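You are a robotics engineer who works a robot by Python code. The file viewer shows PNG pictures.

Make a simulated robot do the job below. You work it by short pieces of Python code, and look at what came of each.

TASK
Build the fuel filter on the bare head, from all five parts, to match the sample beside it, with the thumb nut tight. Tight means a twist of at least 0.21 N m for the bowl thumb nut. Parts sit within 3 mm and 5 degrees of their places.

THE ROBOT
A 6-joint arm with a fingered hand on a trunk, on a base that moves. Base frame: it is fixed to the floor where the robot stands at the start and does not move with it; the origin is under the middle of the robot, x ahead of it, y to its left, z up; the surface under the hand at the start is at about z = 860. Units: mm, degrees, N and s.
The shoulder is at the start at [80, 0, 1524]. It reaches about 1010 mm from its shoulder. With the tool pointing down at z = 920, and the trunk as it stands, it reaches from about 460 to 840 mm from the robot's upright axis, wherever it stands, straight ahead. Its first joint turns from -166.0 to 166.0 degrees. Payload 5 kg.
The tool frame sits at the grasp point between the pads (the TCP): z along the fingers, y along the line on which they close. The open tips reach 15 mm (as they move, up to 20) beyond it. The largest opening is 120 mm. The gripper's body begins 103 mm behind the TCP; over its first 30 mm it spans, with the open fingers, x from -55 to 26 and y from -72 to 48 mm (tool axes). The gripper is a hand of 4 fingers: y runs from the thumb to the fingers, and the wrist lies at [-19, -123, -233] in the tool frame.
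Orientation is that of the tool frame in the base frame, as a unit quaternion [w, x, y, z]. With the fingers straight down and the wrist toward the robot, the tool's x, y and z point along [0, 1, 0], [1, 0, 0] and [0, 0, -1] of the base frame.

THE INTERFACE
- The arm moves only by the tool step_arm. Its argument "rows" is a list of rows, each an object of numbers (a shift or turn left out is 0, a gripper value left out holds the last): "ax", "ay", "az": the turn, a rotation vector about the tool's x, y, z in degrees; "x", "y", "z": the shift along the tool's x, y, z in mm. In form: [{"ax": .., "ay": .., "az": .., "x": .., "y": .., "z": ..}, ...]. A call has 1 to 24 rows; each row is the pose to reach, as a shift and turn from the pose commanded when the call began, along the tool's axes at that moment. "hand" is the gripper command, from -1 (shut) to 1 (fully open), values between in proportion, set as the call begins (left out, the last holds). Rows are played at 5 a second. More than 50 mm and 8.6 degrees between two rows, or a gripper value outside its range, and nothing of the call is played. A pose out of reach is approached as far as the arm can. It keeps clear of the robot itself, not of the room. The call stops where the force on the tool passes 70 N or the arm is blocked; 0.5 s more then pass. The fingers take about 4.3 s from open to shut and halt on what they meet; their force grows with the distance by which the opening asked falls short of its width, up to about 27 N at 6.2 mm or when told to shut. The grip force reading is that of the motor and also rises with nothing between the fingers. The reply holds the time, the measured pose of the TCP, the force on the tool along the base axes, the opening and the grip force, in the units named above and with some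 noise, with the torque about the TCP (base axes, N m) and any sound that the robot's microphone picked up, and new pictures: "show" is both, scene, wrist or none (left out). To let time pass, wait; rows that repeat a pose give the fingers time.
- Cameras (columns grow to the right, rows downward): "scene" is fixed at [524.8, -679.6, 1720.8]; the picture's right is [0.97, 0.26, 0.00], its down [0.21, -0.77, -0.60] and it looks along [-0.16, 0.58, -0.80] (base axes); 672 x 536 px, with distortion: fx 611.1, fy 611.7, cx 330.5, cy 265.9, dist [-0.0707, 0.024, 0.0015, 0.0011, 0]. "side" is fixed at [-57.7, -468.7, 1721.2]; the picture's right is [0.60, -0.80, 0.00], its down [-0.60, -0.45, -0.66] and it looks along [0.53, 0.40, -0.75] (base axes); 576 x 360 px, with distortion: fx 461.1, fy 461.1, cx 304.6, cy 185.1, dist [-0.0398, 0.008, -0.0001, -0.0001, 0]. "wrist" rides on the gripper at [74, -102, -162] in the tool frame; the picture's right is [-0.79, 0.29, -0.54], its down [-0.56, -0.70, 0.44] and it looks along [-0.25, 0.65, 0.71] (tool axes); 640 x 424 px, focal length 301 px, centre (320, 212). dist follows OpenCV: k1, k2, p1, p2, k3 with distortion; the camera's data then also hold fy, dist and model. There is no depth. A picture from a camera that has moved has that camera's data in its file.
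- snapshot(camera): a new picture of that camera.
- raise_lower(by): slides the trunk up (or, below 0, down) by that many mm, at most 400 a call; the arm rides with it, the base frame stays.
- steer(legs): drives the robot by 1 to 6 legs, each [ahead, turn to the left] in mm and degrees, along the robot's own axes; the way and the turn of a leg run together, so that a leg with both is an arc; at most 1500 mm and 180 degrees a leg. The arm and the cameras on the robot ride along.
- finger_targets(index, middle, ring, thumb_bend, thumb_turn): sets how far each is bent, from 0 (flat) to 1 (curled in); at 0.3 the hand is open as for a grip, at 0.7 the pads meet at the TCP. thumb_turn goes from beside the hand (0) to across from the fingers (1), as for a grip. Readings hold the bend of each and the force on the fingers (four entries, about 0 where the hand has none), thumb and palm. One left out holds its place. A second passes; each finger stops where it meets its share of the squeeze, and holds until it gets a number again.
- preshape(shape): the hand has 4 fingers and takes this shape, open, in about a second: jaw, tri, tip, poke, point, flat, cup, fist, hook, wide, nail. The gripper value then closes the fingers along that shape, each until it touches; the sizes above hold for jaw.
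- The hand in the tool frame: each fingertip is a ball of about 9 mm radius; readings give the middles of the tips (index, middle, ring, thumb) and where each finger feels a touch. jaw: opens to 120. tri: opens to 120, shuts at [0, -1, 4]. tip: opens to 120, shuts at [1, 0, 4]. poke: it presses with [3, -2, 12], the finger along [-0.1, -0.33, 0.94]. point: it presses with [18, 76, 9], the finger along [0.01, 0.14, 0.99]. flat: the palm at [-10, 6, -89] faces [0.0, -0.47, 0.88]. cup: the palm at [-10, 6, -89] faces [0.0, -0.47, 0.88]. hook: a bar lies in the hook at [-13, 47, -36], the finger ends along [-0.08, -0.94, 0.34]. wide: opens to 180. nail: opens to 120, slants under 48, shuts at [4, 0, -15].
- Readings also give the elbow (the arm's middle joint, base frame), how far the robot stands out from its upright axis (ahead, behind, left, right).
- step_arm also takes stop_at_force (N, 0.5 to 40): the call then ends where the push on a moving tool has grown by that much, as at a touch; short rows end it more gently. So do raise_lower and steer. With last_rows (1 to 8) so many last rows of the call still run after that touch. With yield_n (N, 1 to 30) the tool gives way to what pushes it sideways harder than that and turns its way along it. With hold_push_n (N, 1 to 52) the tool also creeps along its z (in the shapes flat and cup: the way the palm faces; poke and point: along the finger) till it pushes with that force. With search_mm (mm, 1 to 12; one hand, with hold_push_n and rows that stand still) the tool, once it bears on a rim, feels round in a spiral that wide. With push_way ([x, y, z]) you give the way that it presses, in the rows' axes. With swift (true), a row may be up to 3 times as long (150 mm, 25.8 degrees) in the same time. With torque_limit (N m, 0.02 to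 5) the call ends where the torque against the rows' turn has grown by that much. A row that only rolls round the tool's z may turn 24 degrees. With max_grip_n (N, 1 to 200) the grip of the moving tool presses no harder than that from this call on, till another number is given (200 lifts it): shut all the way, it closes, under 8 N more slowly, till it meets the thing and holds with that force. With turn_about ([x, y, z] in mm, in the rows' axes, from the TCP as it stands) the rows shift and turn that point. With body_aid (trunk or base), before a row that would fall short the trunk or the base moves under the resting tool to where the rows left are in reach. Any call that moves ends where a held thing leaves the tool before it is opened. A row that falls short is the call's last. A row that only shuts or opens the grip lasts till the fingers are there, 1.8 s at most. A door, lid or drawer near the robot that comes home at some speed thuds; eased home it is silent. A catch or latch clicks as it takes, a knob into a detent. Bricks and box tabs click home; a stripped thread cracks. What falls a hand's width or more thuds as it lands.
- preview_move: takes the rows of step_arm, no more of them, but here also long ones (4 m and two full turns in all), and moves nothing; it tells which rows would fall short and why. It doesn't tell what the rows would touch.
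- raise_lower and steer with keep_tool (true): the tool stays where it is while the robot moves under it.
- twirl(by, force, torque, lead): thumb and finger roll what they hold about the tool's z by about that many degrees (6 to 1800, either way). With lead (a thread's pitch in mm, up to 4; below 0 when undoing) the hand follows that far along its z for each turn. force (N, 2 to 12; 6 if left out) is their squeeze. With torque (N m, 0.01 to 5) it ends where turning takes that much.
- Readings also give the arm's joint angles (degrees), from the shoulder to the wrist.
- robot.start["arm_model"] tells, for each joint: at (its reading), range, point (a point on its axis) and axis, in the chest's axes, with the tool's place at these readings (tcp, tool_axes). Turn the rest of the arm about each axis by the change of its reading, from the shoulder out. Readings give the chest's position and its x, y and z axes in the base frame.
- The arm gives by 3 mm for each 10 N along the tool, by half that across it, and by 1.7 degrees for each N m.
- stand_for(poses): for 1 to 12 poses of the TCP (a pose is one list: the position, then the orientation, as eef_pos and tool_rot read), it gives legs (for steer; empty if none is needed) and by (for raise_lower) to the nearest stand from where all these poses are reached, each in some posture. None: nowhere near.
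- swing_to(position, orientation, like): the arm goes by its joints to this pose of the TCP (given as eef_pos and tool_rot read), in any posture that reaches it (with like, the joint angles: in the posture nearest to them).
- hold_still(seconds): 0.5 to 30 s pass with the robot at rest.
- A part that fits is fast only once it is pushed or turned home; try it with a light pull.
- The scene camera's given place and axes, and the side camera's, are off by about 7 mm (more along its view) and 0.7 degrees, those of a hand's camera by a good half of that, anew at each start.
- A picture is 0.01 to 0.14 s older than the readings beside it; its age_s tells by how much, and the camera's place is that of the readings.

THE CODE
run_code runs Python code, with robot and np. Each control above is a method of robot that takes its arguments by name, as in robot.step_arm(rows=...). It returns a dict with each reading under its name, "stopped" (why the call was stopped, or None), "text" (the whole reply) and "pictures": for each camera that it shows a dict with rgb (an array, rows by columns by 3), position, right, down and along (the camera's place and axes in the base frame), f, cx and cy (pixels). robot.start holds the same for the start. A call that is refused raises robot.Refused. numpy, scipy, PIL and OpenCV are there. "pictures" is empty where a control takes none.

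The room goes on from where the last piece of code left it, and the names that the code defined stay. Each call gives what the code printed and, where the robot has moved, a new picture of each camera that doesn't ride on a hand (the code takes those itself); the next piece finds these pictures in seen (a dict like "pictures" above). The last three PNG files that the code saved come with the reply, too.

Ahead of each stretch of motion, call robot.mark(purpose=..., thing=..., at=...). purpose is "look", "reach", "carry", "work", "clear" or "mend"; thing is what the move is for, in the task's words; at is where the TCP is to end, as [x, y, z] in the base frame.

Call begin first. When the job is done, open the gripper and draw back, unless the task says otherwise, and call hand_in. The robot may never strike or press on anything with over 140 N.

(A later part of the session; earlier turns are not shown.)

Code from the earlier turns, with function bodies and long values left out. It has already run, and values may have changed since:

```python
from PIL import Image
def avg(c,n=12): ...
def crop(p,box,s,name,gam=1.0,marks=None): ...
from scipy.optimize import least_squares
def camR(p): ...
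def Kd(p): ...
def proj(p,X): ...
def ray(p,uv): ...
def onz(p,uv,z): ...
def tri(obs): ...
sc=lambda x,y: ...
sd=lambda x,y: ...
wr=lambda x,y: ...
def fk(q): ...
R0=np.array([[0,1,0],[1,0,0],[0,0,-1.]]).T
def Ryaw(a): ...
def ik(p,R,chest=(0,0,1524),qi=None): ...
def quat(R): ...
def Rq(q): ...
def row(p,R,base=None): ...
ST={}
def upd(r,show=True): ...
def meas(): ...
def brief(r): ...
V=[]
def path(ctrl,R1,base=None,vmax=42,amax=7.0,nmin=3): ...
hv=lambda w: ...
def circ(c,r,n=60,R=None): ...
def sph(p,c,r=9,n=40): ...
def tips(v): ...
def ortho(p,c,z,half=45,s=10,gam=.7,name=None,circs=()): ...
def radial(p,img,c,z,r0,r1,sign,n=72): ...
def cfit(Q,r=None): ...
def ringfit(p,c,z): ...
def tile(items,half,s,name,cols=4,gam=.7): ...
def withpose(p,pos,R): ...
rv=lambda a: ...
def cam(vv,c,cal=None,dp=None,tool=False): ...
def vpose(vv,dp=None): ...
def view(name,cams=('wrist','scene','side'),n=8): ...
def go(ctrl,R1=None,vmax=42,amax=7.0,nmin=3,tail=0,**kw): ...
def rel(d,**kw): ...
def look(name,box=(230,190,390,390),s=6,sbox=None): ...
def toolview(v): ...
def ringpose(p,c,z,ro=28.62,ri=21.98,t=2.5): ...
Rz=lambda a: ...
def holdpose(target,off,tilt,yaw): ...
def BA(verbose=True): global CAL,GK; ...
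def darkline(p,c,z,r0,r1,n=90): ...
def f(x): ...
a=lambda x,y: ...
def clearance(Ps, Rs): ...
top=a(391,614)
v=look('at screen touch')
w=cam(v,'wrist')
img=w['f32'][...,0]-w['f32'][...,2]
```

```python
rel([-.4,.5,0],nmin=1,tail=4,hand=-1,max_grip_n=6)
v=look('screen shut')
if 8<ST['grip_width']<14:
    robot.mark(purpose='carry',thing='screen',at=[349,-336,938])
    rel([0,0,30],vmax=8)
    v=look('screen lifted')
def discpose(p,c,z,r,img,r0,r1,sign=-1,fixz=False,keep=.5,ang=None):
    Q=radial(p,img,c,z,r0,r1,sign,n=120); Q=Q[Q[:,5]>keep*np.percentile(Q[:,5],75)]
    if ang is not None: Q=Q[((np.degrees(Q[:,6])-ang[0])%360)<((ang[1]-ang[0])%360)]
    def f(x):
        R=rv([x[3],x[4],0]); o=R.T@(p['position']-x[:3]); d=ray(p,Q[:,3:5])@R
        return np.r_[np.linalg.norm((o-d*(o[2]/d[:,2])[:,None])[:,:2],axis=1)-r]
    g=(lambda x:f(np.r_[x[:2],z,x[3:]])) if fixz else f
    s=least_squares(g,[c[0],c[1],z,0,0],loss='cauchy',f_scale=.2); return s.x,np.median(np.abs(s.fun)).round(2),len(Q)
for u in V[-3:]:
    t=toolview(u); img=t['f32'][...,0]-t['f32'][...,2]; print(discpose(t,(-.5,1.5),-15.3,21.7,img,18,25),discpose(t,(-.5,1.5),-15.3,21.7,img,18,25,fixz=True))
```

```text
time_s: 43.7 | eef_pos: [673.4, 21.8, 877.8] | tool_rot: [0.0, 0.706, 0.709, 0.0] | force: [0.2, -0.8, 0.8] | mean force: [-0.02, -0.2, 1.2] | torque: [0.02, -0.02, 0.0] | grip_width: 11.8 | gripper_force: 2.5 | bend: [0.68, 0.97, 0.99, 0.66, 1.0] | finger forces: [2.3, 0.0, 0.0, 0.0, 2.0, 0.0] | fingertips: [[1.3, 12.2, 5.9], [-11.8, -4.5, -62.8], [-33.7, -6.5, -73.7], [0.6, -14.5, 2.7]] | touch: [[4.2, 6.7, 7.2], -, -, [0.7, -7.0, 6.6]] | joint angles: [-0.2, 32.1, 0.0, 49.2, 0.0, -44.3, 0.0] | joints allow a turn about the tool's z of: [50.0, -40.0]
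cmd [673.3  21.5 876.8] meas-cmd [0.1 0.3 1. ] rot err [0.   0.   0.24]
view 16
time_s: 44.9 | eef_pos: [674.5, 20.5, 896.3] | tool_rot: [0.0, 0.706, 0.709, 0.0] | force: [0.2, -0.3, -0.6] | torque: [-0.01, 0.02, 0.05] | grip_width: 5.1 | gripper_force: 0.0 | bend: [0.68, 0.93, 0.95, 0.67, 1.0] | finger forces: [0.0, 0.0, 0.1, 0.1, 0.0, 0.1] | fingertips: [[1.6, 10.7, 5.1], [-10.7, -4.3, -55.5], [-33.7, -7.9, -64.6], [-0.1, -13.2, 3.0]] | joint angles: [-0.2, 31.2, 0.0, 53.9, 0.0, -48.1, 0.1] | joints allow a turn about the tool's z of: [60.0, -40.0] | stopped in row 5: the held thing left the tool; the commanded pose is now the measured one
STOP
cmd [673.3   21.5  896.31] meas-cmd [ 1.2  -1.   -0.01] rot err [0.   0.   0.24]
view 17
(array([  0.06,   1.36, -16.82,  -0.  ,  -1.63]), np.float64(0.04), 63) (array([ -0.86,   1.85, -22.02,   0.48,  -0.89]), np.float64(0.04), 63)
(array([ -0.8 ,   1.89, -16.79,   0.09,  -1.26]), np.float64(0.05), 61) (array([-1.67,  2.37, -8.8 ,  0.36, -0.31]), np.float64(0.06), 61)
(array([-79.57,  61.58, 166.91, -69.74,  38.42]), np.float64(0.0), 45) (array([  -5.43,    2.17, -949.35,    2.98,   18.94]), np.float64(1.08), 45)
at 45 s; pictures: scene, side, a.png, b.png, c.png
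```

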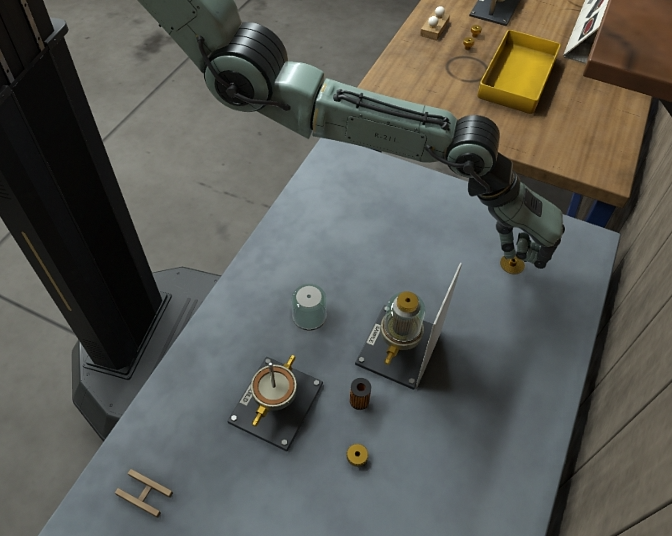

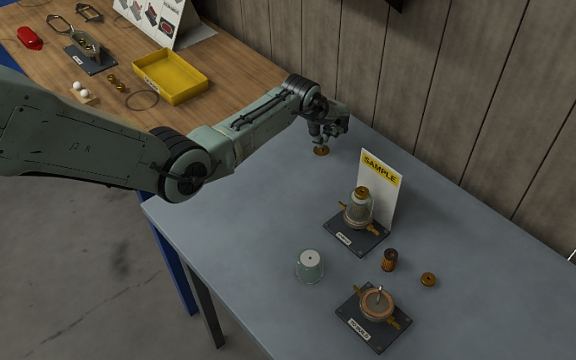

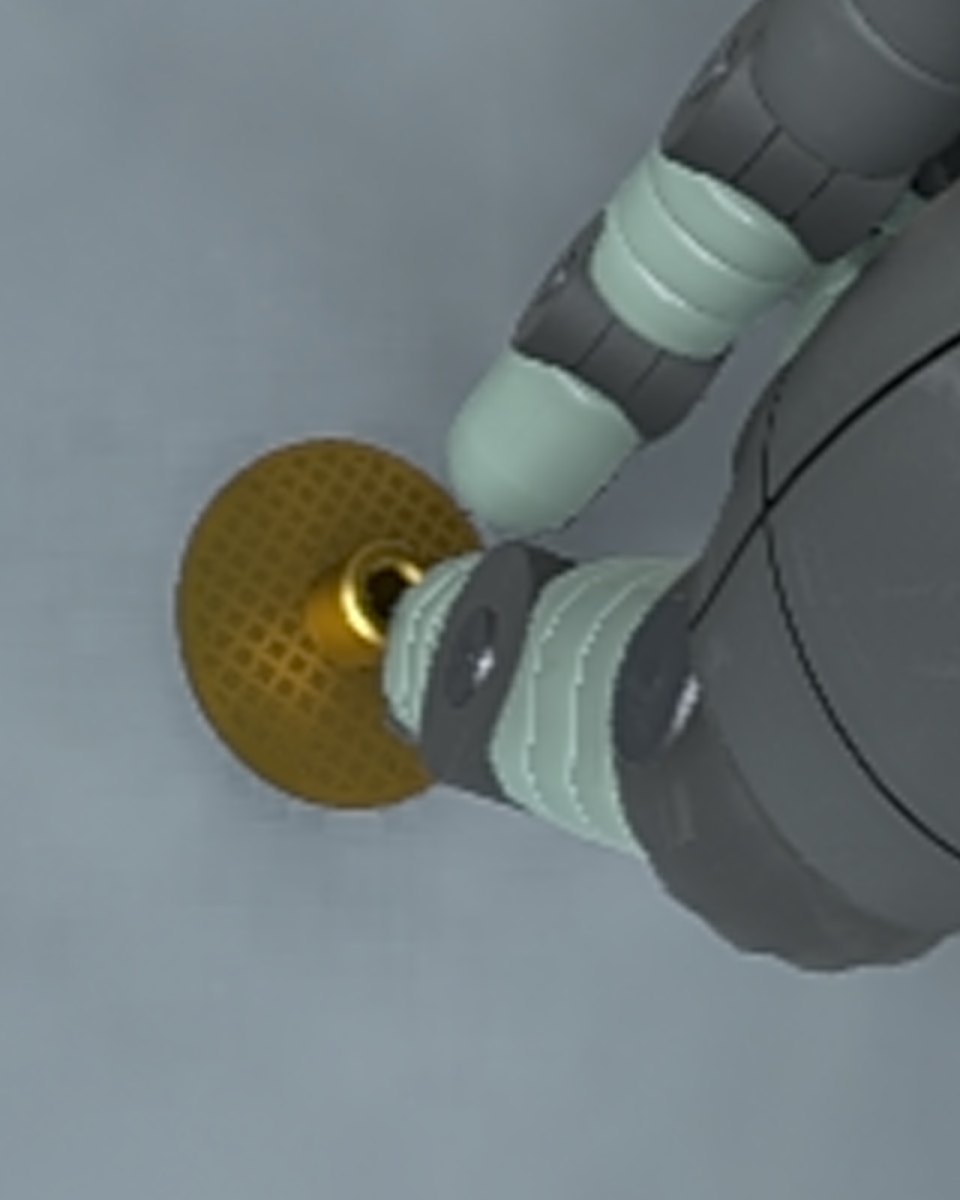

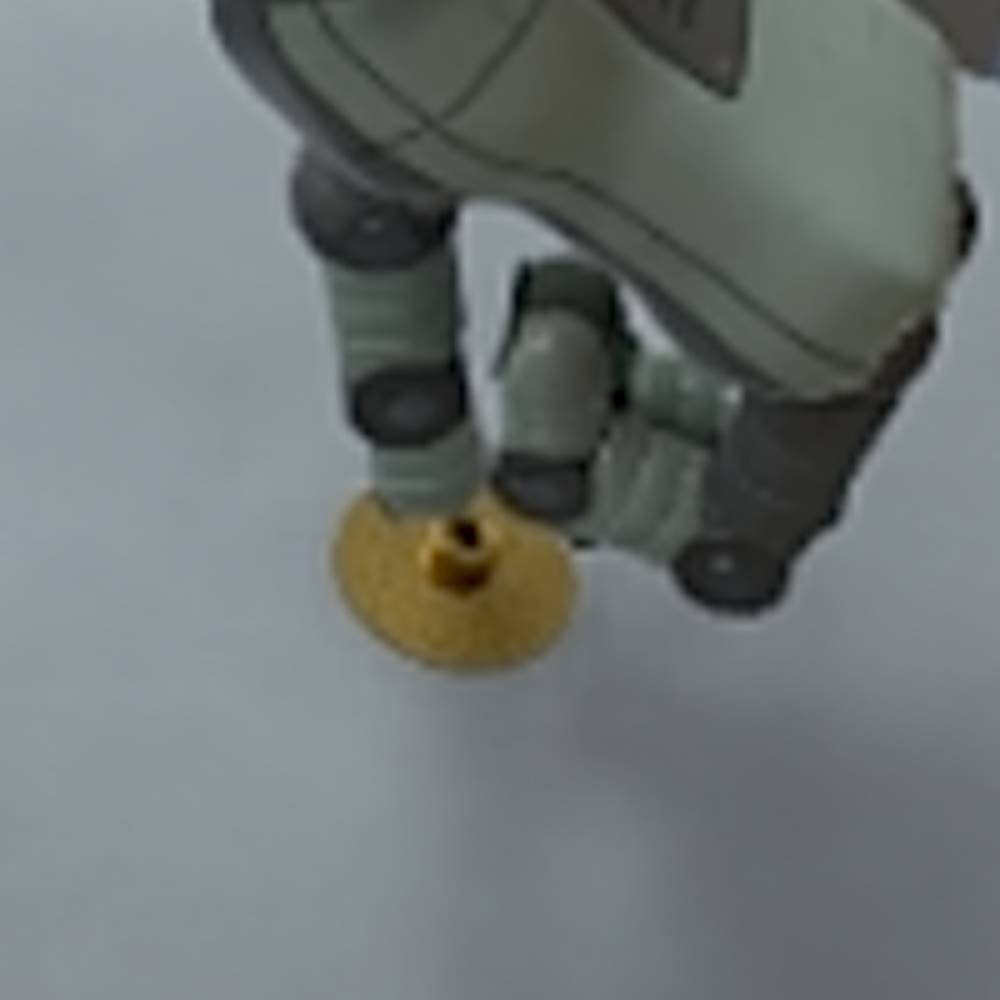

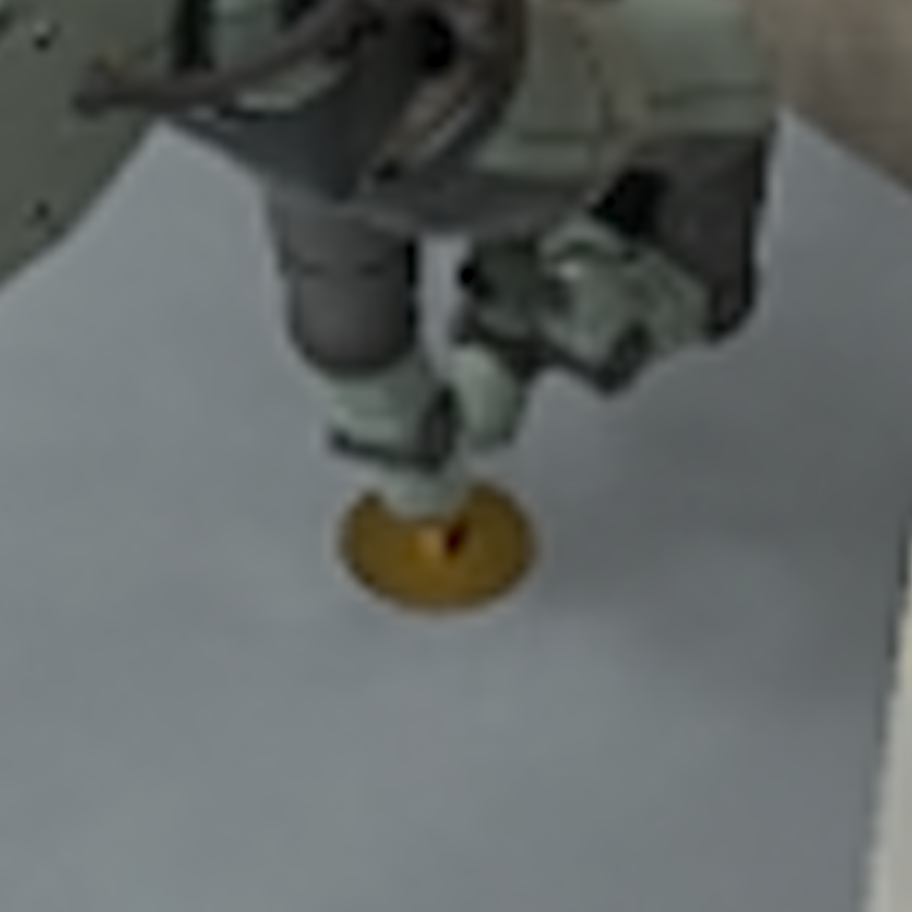

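```python
w=cam(v,'wrist'); img=w['f32'][...,0]-w['f32'][...,2]
c=cfit(radial(w,img,(671,24),861,17,26,-1))[0]; print(c)
robot.mark(purpose='mend',thing='screen',at=[float(c[0]),float(c[1]-3),857])
brief(robot.preshape(shape='nail'))
go([[c[0]+.3,c[1]-3,879]],vmax=1.8,hand=hv(45))
v=look('screen nail hover'); w=cam(v,'wrist'); img=w['f32'][...,0]-w['f32'][...,2]
print(cfit(radial(w,img,c,861,17,26,-1)))
```

```text
[671.49  24.99  21.73]
time_s: 45.8 | eef_pos: [674.7, 20.5, 896.1] | tool_rot: [0.0, 0.706, 0.709, 0.0] | force: [0.2, -0.3, 0.1] | torque: [0.0, -0.04, -0.01] | grip_width: 111.5 | gripper_force: 0.2 | bend: [0.33, 0.93, 0.95, 0.33, 0.99] | finger forces: [0.1, 0.0, 0.0, 0.0, 0.1, 0.0] | fingertips: [[-0.1, 61.8, 5.0], [-11.0, -4.1, -54.9], [-33.7, -7.9, -64.6], [0.5, -66.8, 2.9]] | joint angles: [-0.2, 31.3, 0.0, 53.9, 0.0, -48.1, 0.0]
time_s: 50.4 | eef_pos: [673.3, 22.5, 878.0] | tool_rot: [0.0, 0.706, 0.709, 0.0] | force: [0.9, -1.2, 0.4] | torque: [-0.01, 0.01, 0.01] | grip_width: 44.0 | gripper_force: 0.0 | bend: [0.65, 0.93, 0.95, 0.45, 1.0] | finger forces: [0.0, 0.0, 0.0, 0.0, 0.0, 0.0] | fingertips: [[3.7, 31.1, -14.5], [-11.0, -4.3, -56.1], [-32.6, -7.9, -66.4], [2.2, -31.6, -16.7]] | joint angles: [-0.3, 31.8, 0.0, 49.9, -0.1, -44.7, 0.1] | joints allow a turn about the tool's z of: [50.0, -40.0]
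cmd [671.79  21.99 879.  ] meas-cmd [ 1.51  0.51 -1.  ] rot err [0.   0.   0.24]
view 18
(array([671.21,  24.68,  21.8 ]), np.float64(0.09093977657508212))
at 50 s; pictures: scene, side, a.png, b.png, c.png
```

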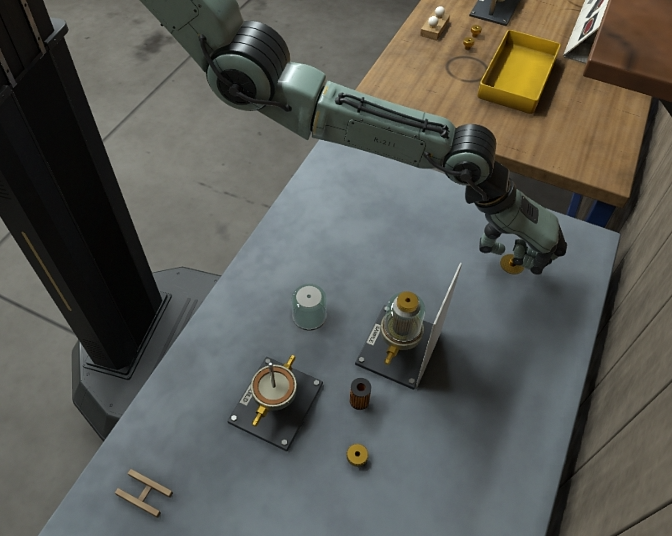

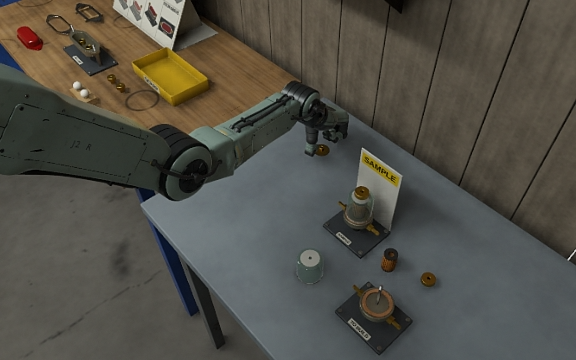

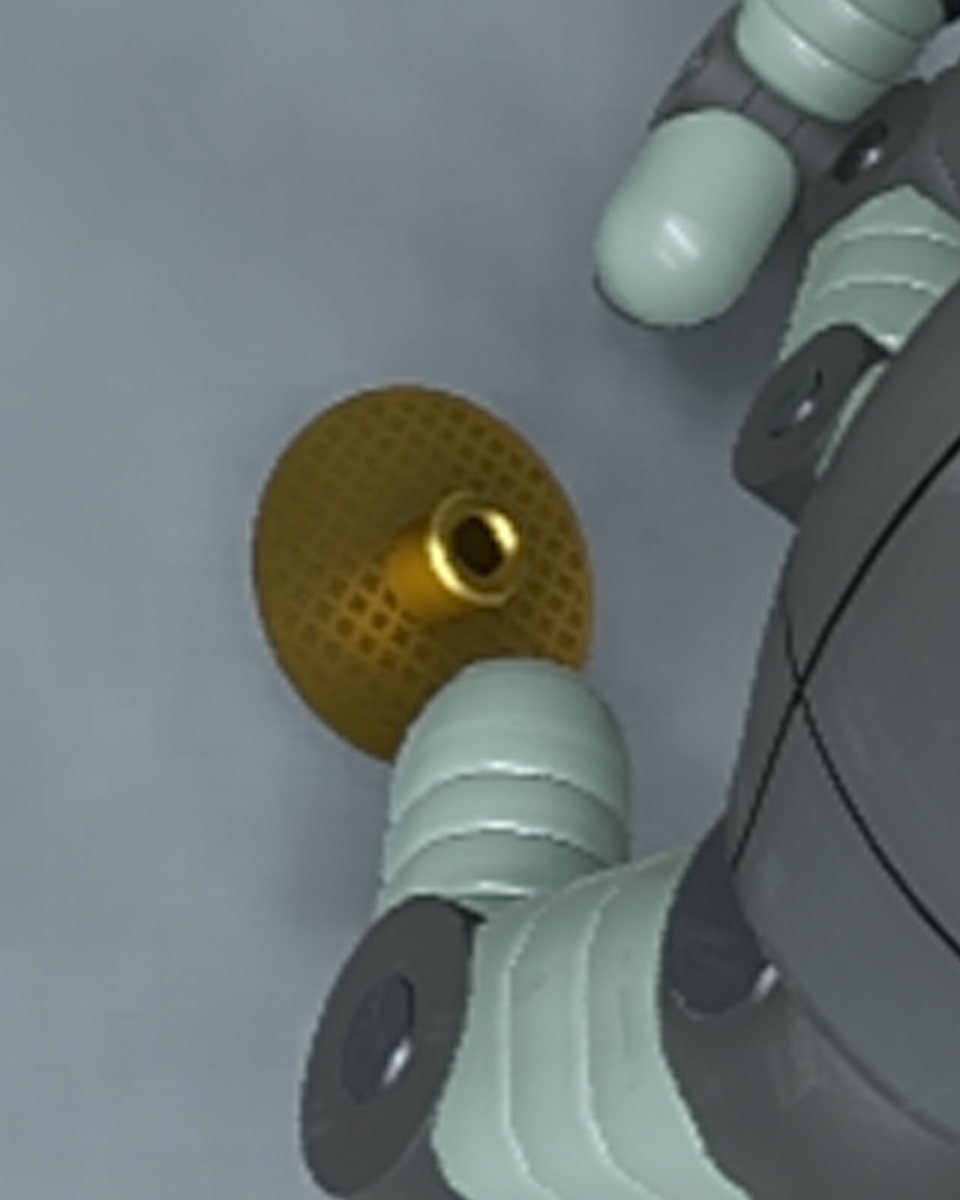

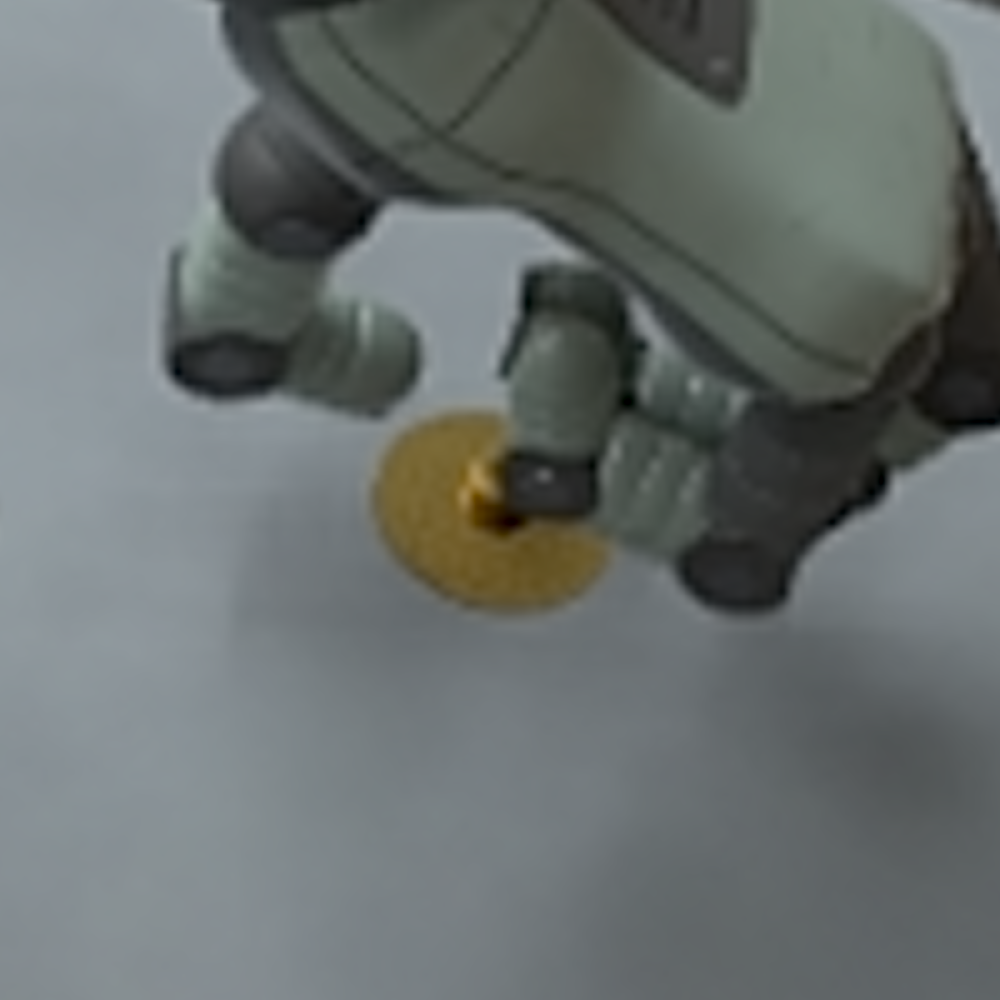

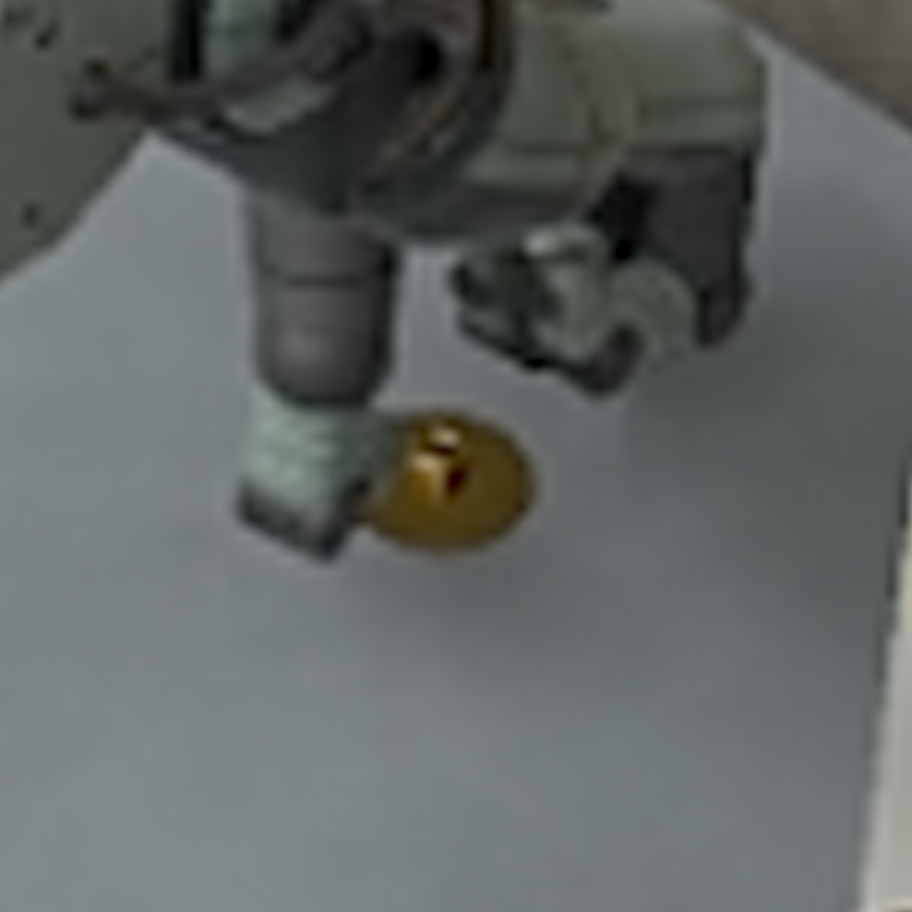

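```python
Rn=rv([0,-1.7,0])@R0
r=go([[671.5,22.4,866],[671.5,22.4,852]],Rn,vmax=3,stop_at_force=3)
if r['stopped']:
    rel([0,0,-1.2],nmin=1,tail=1)
    rel([0,0,0],nmin=1,tail=7,hand=-1,max_grip_n=5,hold_push_n=4)
v=look('screen nail shut')
```

```text
time_s: 53.5 | eef_pos: [672.4, 21.5, 854.6] | tool_rot: [0.01, 0.706, 0.708, 0.009] | force: [-0.3, -1.0, 1.3] | torque: [-0.03, 0.04, 0.04] | grip_width: 45.0 | gripper_force: 0.0 | bend: [0.65, 0.93, 0.95, 0.45, 1.0] | finger forces: [0.2, 0.0, 0.1, 0.0, 1.2, 0.0] | fingertips: [[3.4, 31.8, -15.2], [-11.0, -4.3, -56.1], [-32.6, -7.9, -66.4], [3.3, -32.0, -15.9]] | touch: [-, -, -, [2.6, -33.0, -6.8]] | joint angles: [-0.3, 32.4, 0.0, 44.1, -0.2, -38.0, 0.2] | joints allow a turn about the tool's z of: [50.0, -30.0] | stopped in row 12: the force on the tool changed by as much as was asked; the commanded pose now lies on the row's line, as far along as the tool got
STOP
cmd [671.5  22.4 854.6] meas-cmd [ 0.9 -0.9 -0. ] rot err [-0.08  0.04  0.16]
time_s: 54.3 | eef_pos: [672.4, 21.6, 854.5] | tool_rot: [0.01, 0.706, 0.708, 0.009] | force: [-0.5, 0.4, 2.9] | torque: [0.0, 0.1, 0.0] | grip_width: 45.8 | gripper_force: 0.0 | bend: [0.65, 0.93, 0.95, 0.44, 1.0] | finger forces: [0.4, 0.0, 0.0, 0.0, 2.7, 0.1] | fingertips: [[3.4, 31.8, -15.2], [-11.0, -4.3, -56.1], [-32.6, -7.9, -66.4], [3.5, -32.4, -16.6]] | touch: [[6.9, 28.4, -4.5], -, -, [2.4, -32.8, -7.0]] | joint angles: [-0.3, 32.4, 0.0, 44.0, -0.2, -37.9, 0.3] | joints allow a turn about the tool's z of: [50.0, -30.0]
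cmd [671.5  22.4 853.4] meas-cmd [ 0.9 -0.8  1.1] rot err [-0.08  0.04  0.16]
time_s: 56.7 | eef_pos: [672.4, 21.4, 854.6] | tool_rot: [0.012, 0.706, 0.708, 0.011] | force: [-0.2, 0.3, 3.9] | mean force: [-0.55, 0.04, 4.18] | torque: [0.02, -0.02, 0.01] | grip_width: 35.1 | gripper_force: 5.5 | bend: [0.7, 1.0, 1.0, 0.48, 1.0] | finger forces: [6.6, 0.1, 0.0, 0.0, 7.4, 0.0] | fingertips: [[4.1, 27.4, -15.3], [-11.0, -3.2, -66.4], [-33.2, -6.2, -76.0], [3.3, -28.3, -17.1]] | touch: [[3.0, 20.9, -6.1], -, -, [0.2, -21.7, -7.5]] | joint angles: [-0.3, 32.2, 0.0, 44.2, -0.2, -37.7, 0.3] | joints allow a turn about the tool's z of: [50.0, -30.0]
cmd [671.5   22.4  853.43] meas-cmd [ 0.9  -1.    1.17] rot err [-0.08 -0.28  0.16]
view 19
at 57 s; pictures: scene, side, a.png, b.png, c.png
```

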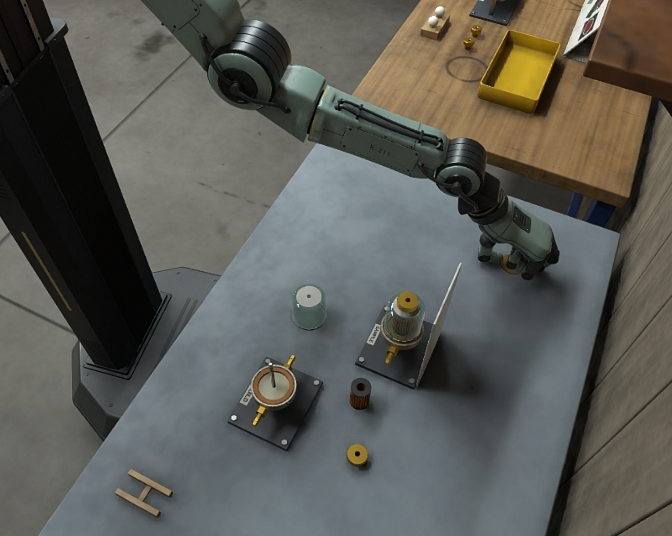

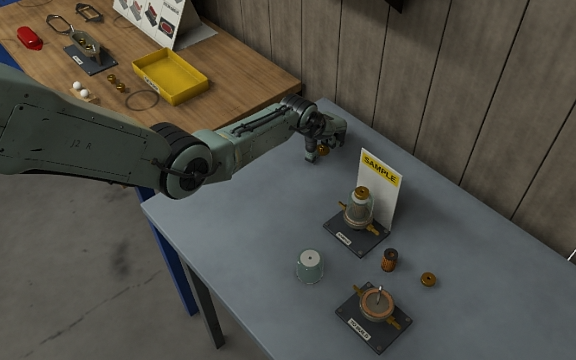

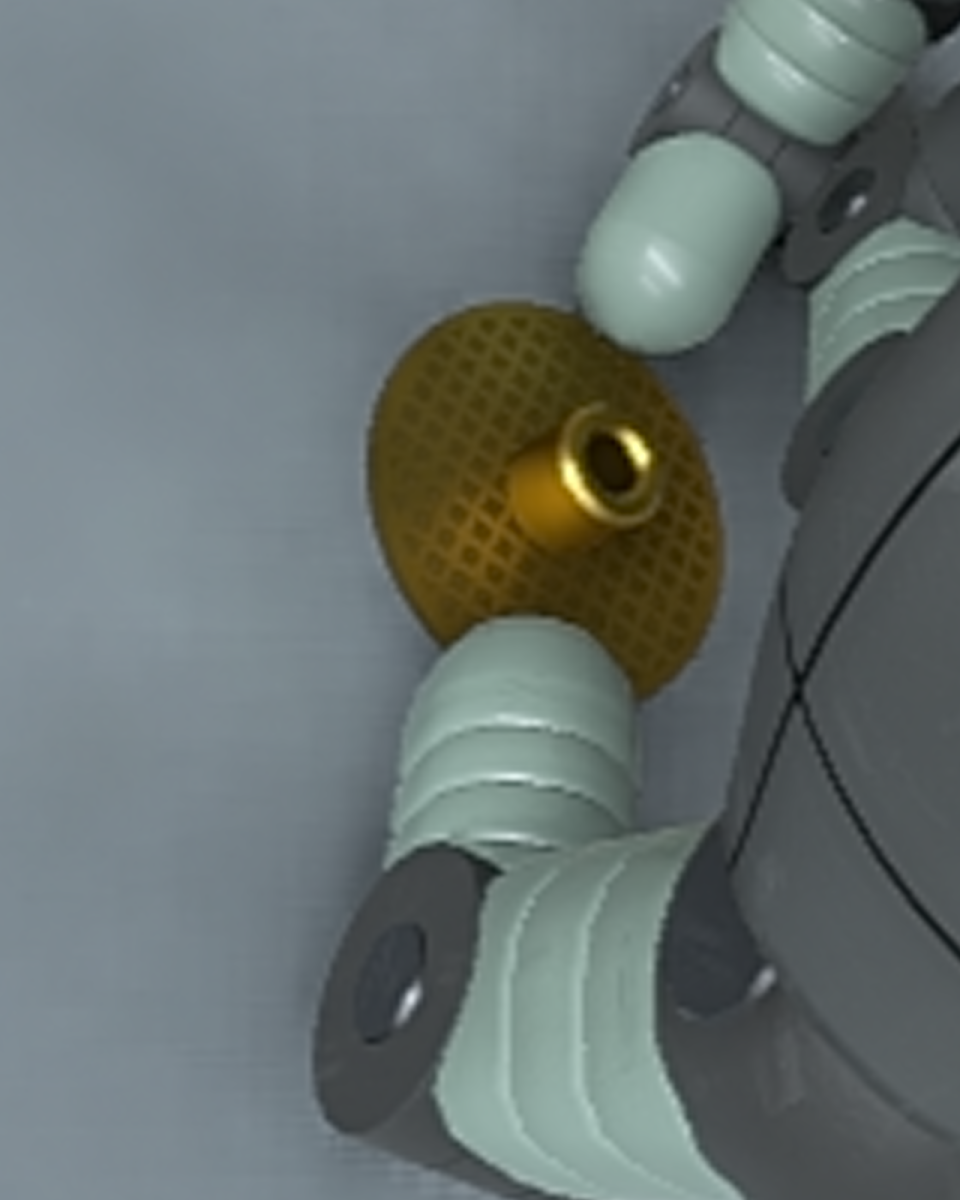

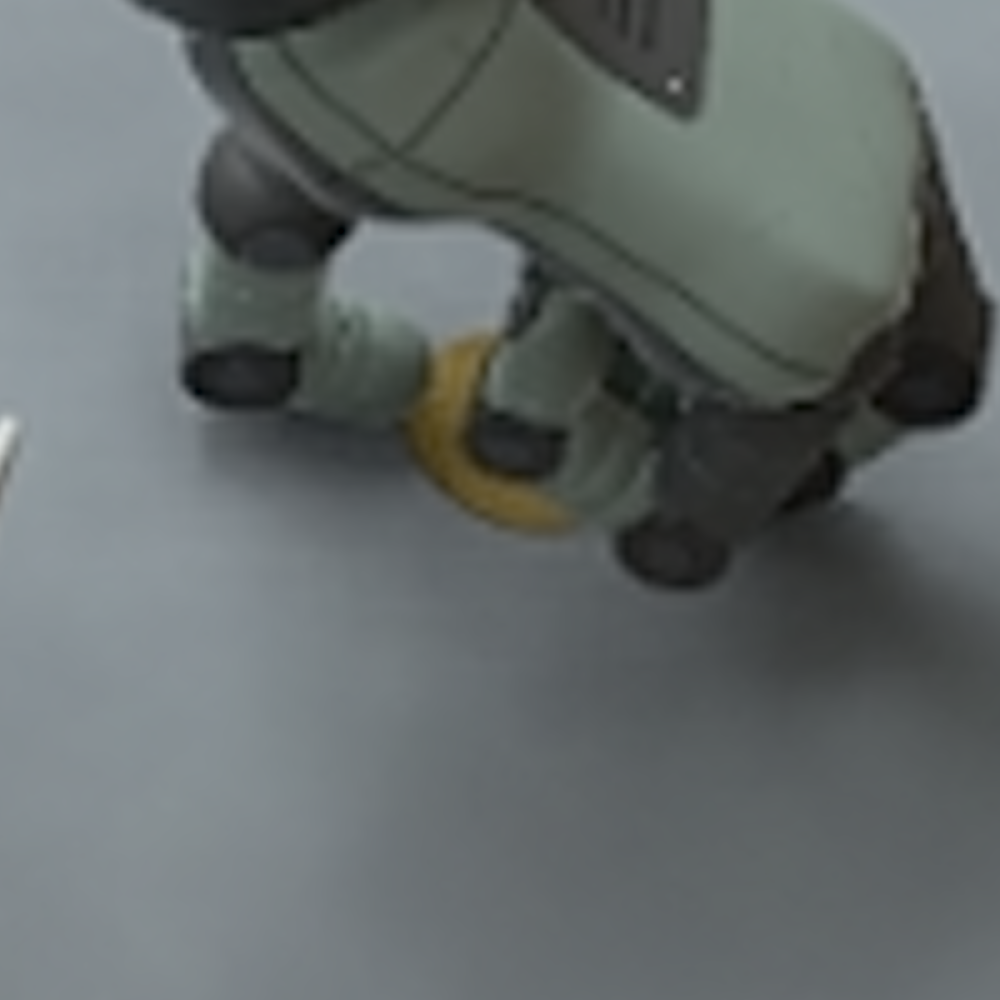

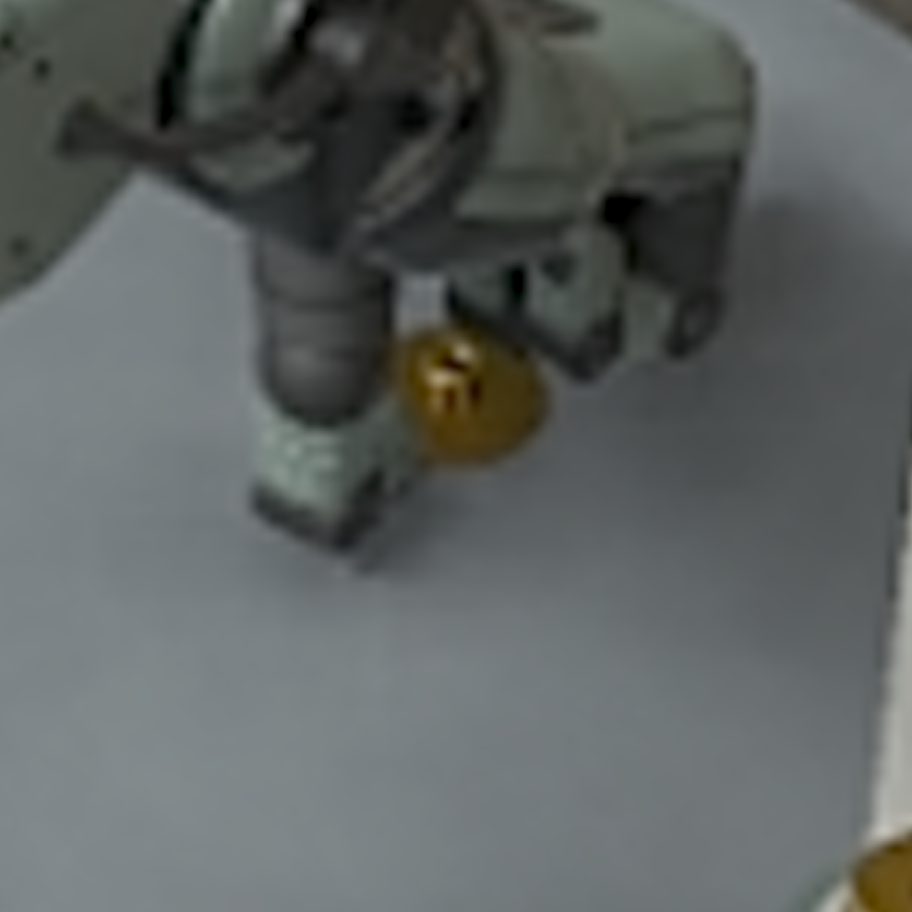

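```python
robot.mark(purpose='carry',thing='screen',at=[349,-336,919])
rel([0,0,25],vmax=6)
v=look('screen lifted 2')
for u in V[-2:]:
    t=toolview(u); img=t['f32'][...,0]-t['f32'][...,2]; print(discpose(t,(-.5,2),7,21.7,img,18,25))
```

```text
time_s: 57.9 | eef_pos: [672.6, 23.3, 865.6] | tool_rot: [0.011, 0.707, 0.707, 0.009] | force: [-0.5, -0.2, 0.5] | torque: [-0.02, -0.02, 0.0] | grip_width: 24.5 | gripper_force: 0.0 | bend: [0.72, 0.93, 0.95, 0.48, 1.0] | finger forces: [0.0, 0.0, 0.1, 0.0, 0.0, 0.1] | fingertips: [[3.9, 20.9, -15.5], [-10.8, -4.7, -56.8], [-33.8, -7.2, -65.7], [2.7, -22.9, -16.5]] | joint angles: [-0.4, 31.2, 0.0, 48.1, -0.3, -40.7, 0.4] | joints allow a turn about the tool's z of: [50.0, -40.0] | stopped in row 5: the held thing left the tool; the commanded pose is now the measured one
STOP
cmd [671.5  22.4 865.6] meas-cmd [1.1 0.9 0. ] rot err [-0.16 -0.04 -0.  ]
view 20
(array([ 1.1 ,  2.55,  5.92, -0.29,  0.59]), np.float64(0.05), 90)
(array([-97.54,  52.12, 163.04,  -7.79,  51.35]), np.float64(0.0), 39)
at 59 s; pictures: scene, side, a.png, b.png, c.png
```

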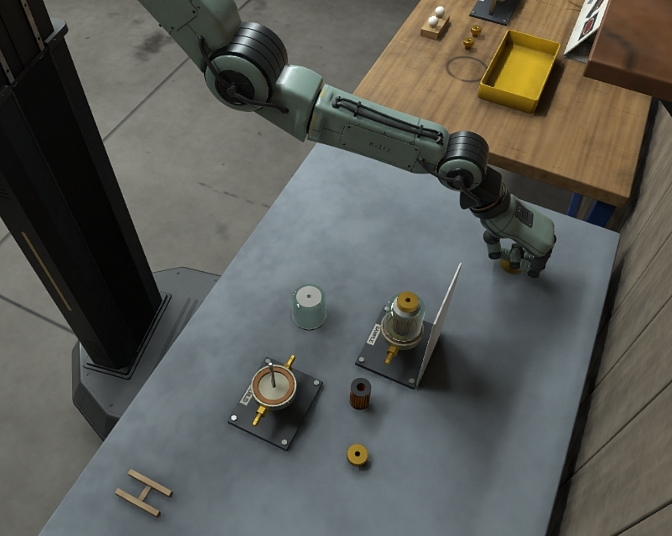

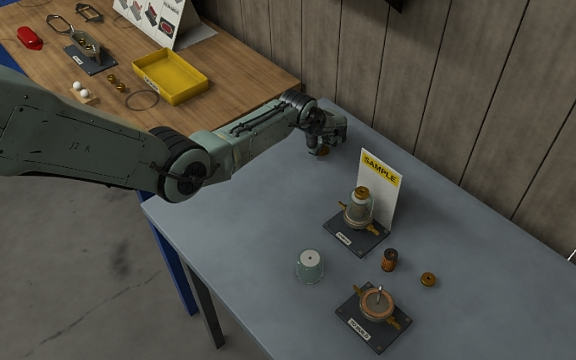

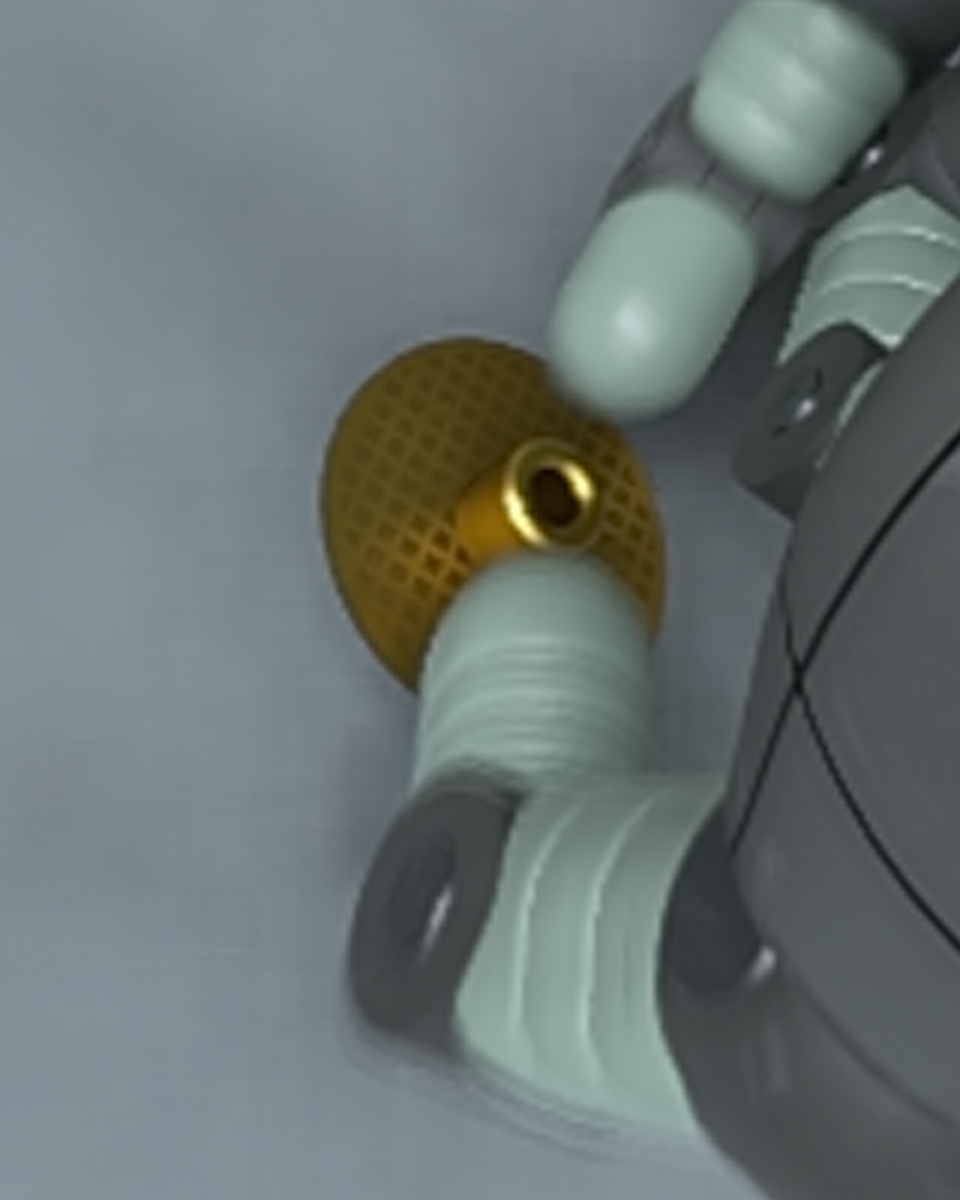

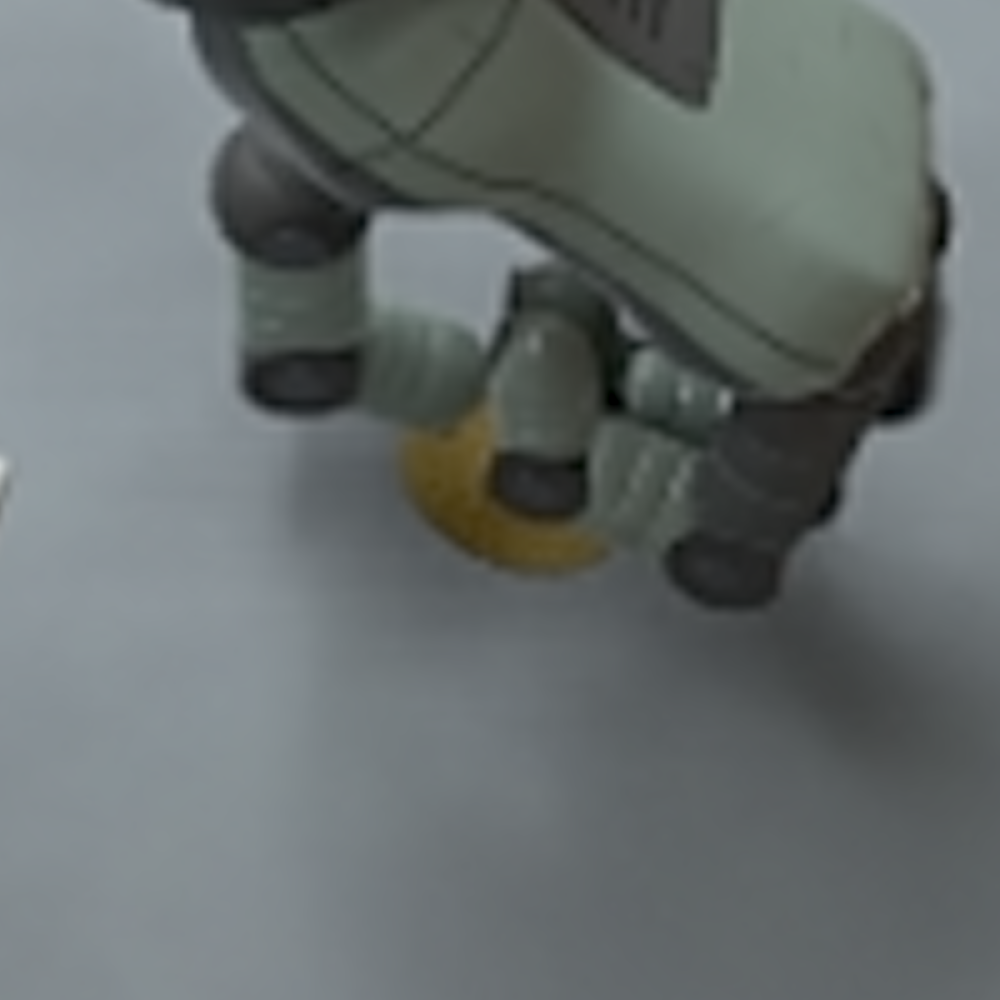

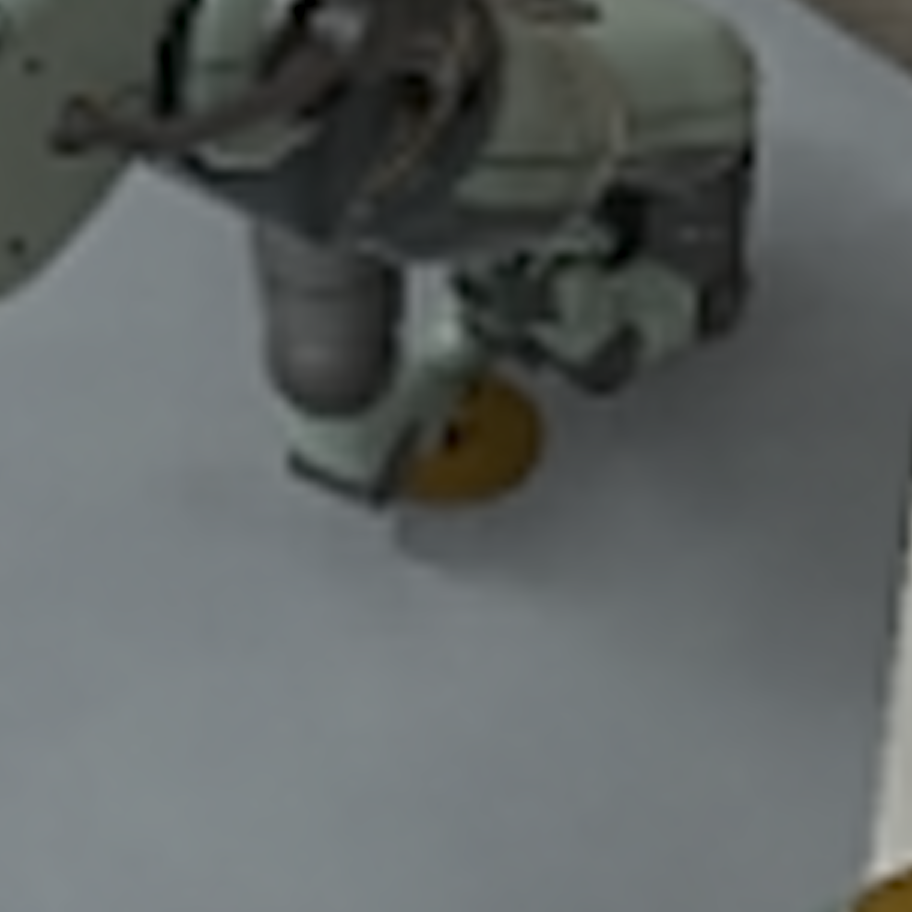

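```python
brief(robot.hold_still(seconds=0.5))
v=look('after slip 2'); w=cam(v,'wrist'); img=w['f32'][...,0]-w['f32'][...,2]
print(cfit(radial(w,img,c,861,17,26,-1)))
Image.fromarray(np.hstack([crop(V[15]['wrist'],(270,235,350,325),9,None,.8),crop(v['wrist'],(280,225,360,315),9,None,.8)])).save('c.png')
```

```text
time_s: 59.5 | eef_pos: [672.5, 23.3, 865.5] | tool_rot: [0.011, 0.707, 0.707, 0.009] | force: [0.8, 0.1, -0.2] | mean force: [0.02, -0.33, 0.33] | torque: [0.0, 0.03, 0.03] | grip_width: 0.0 | gripper_force: 5.2 | bend: [0.76, 0.96, 0.98, 0.51, 1.0] | finger forces: [0.0, 0.0, 0.0, 0.0, 0.1, 0.0] | fingertips: [[6.0, 3.9, -15.3], [-10.4, -4.8, -61.3], [-32.3, -8.7, -71.0], [2.4, -10.4, -16.8]] | joint angles: [-0.4, 31.2, 0.0, 48.1, -0.3, -40.7, 0.4]
view 21
(array([672.63,  24.02,  22.27]), np.float64(0.3556393399499509))
at 60 s; pictures: scene, side, a.png, b.png, c.png
```

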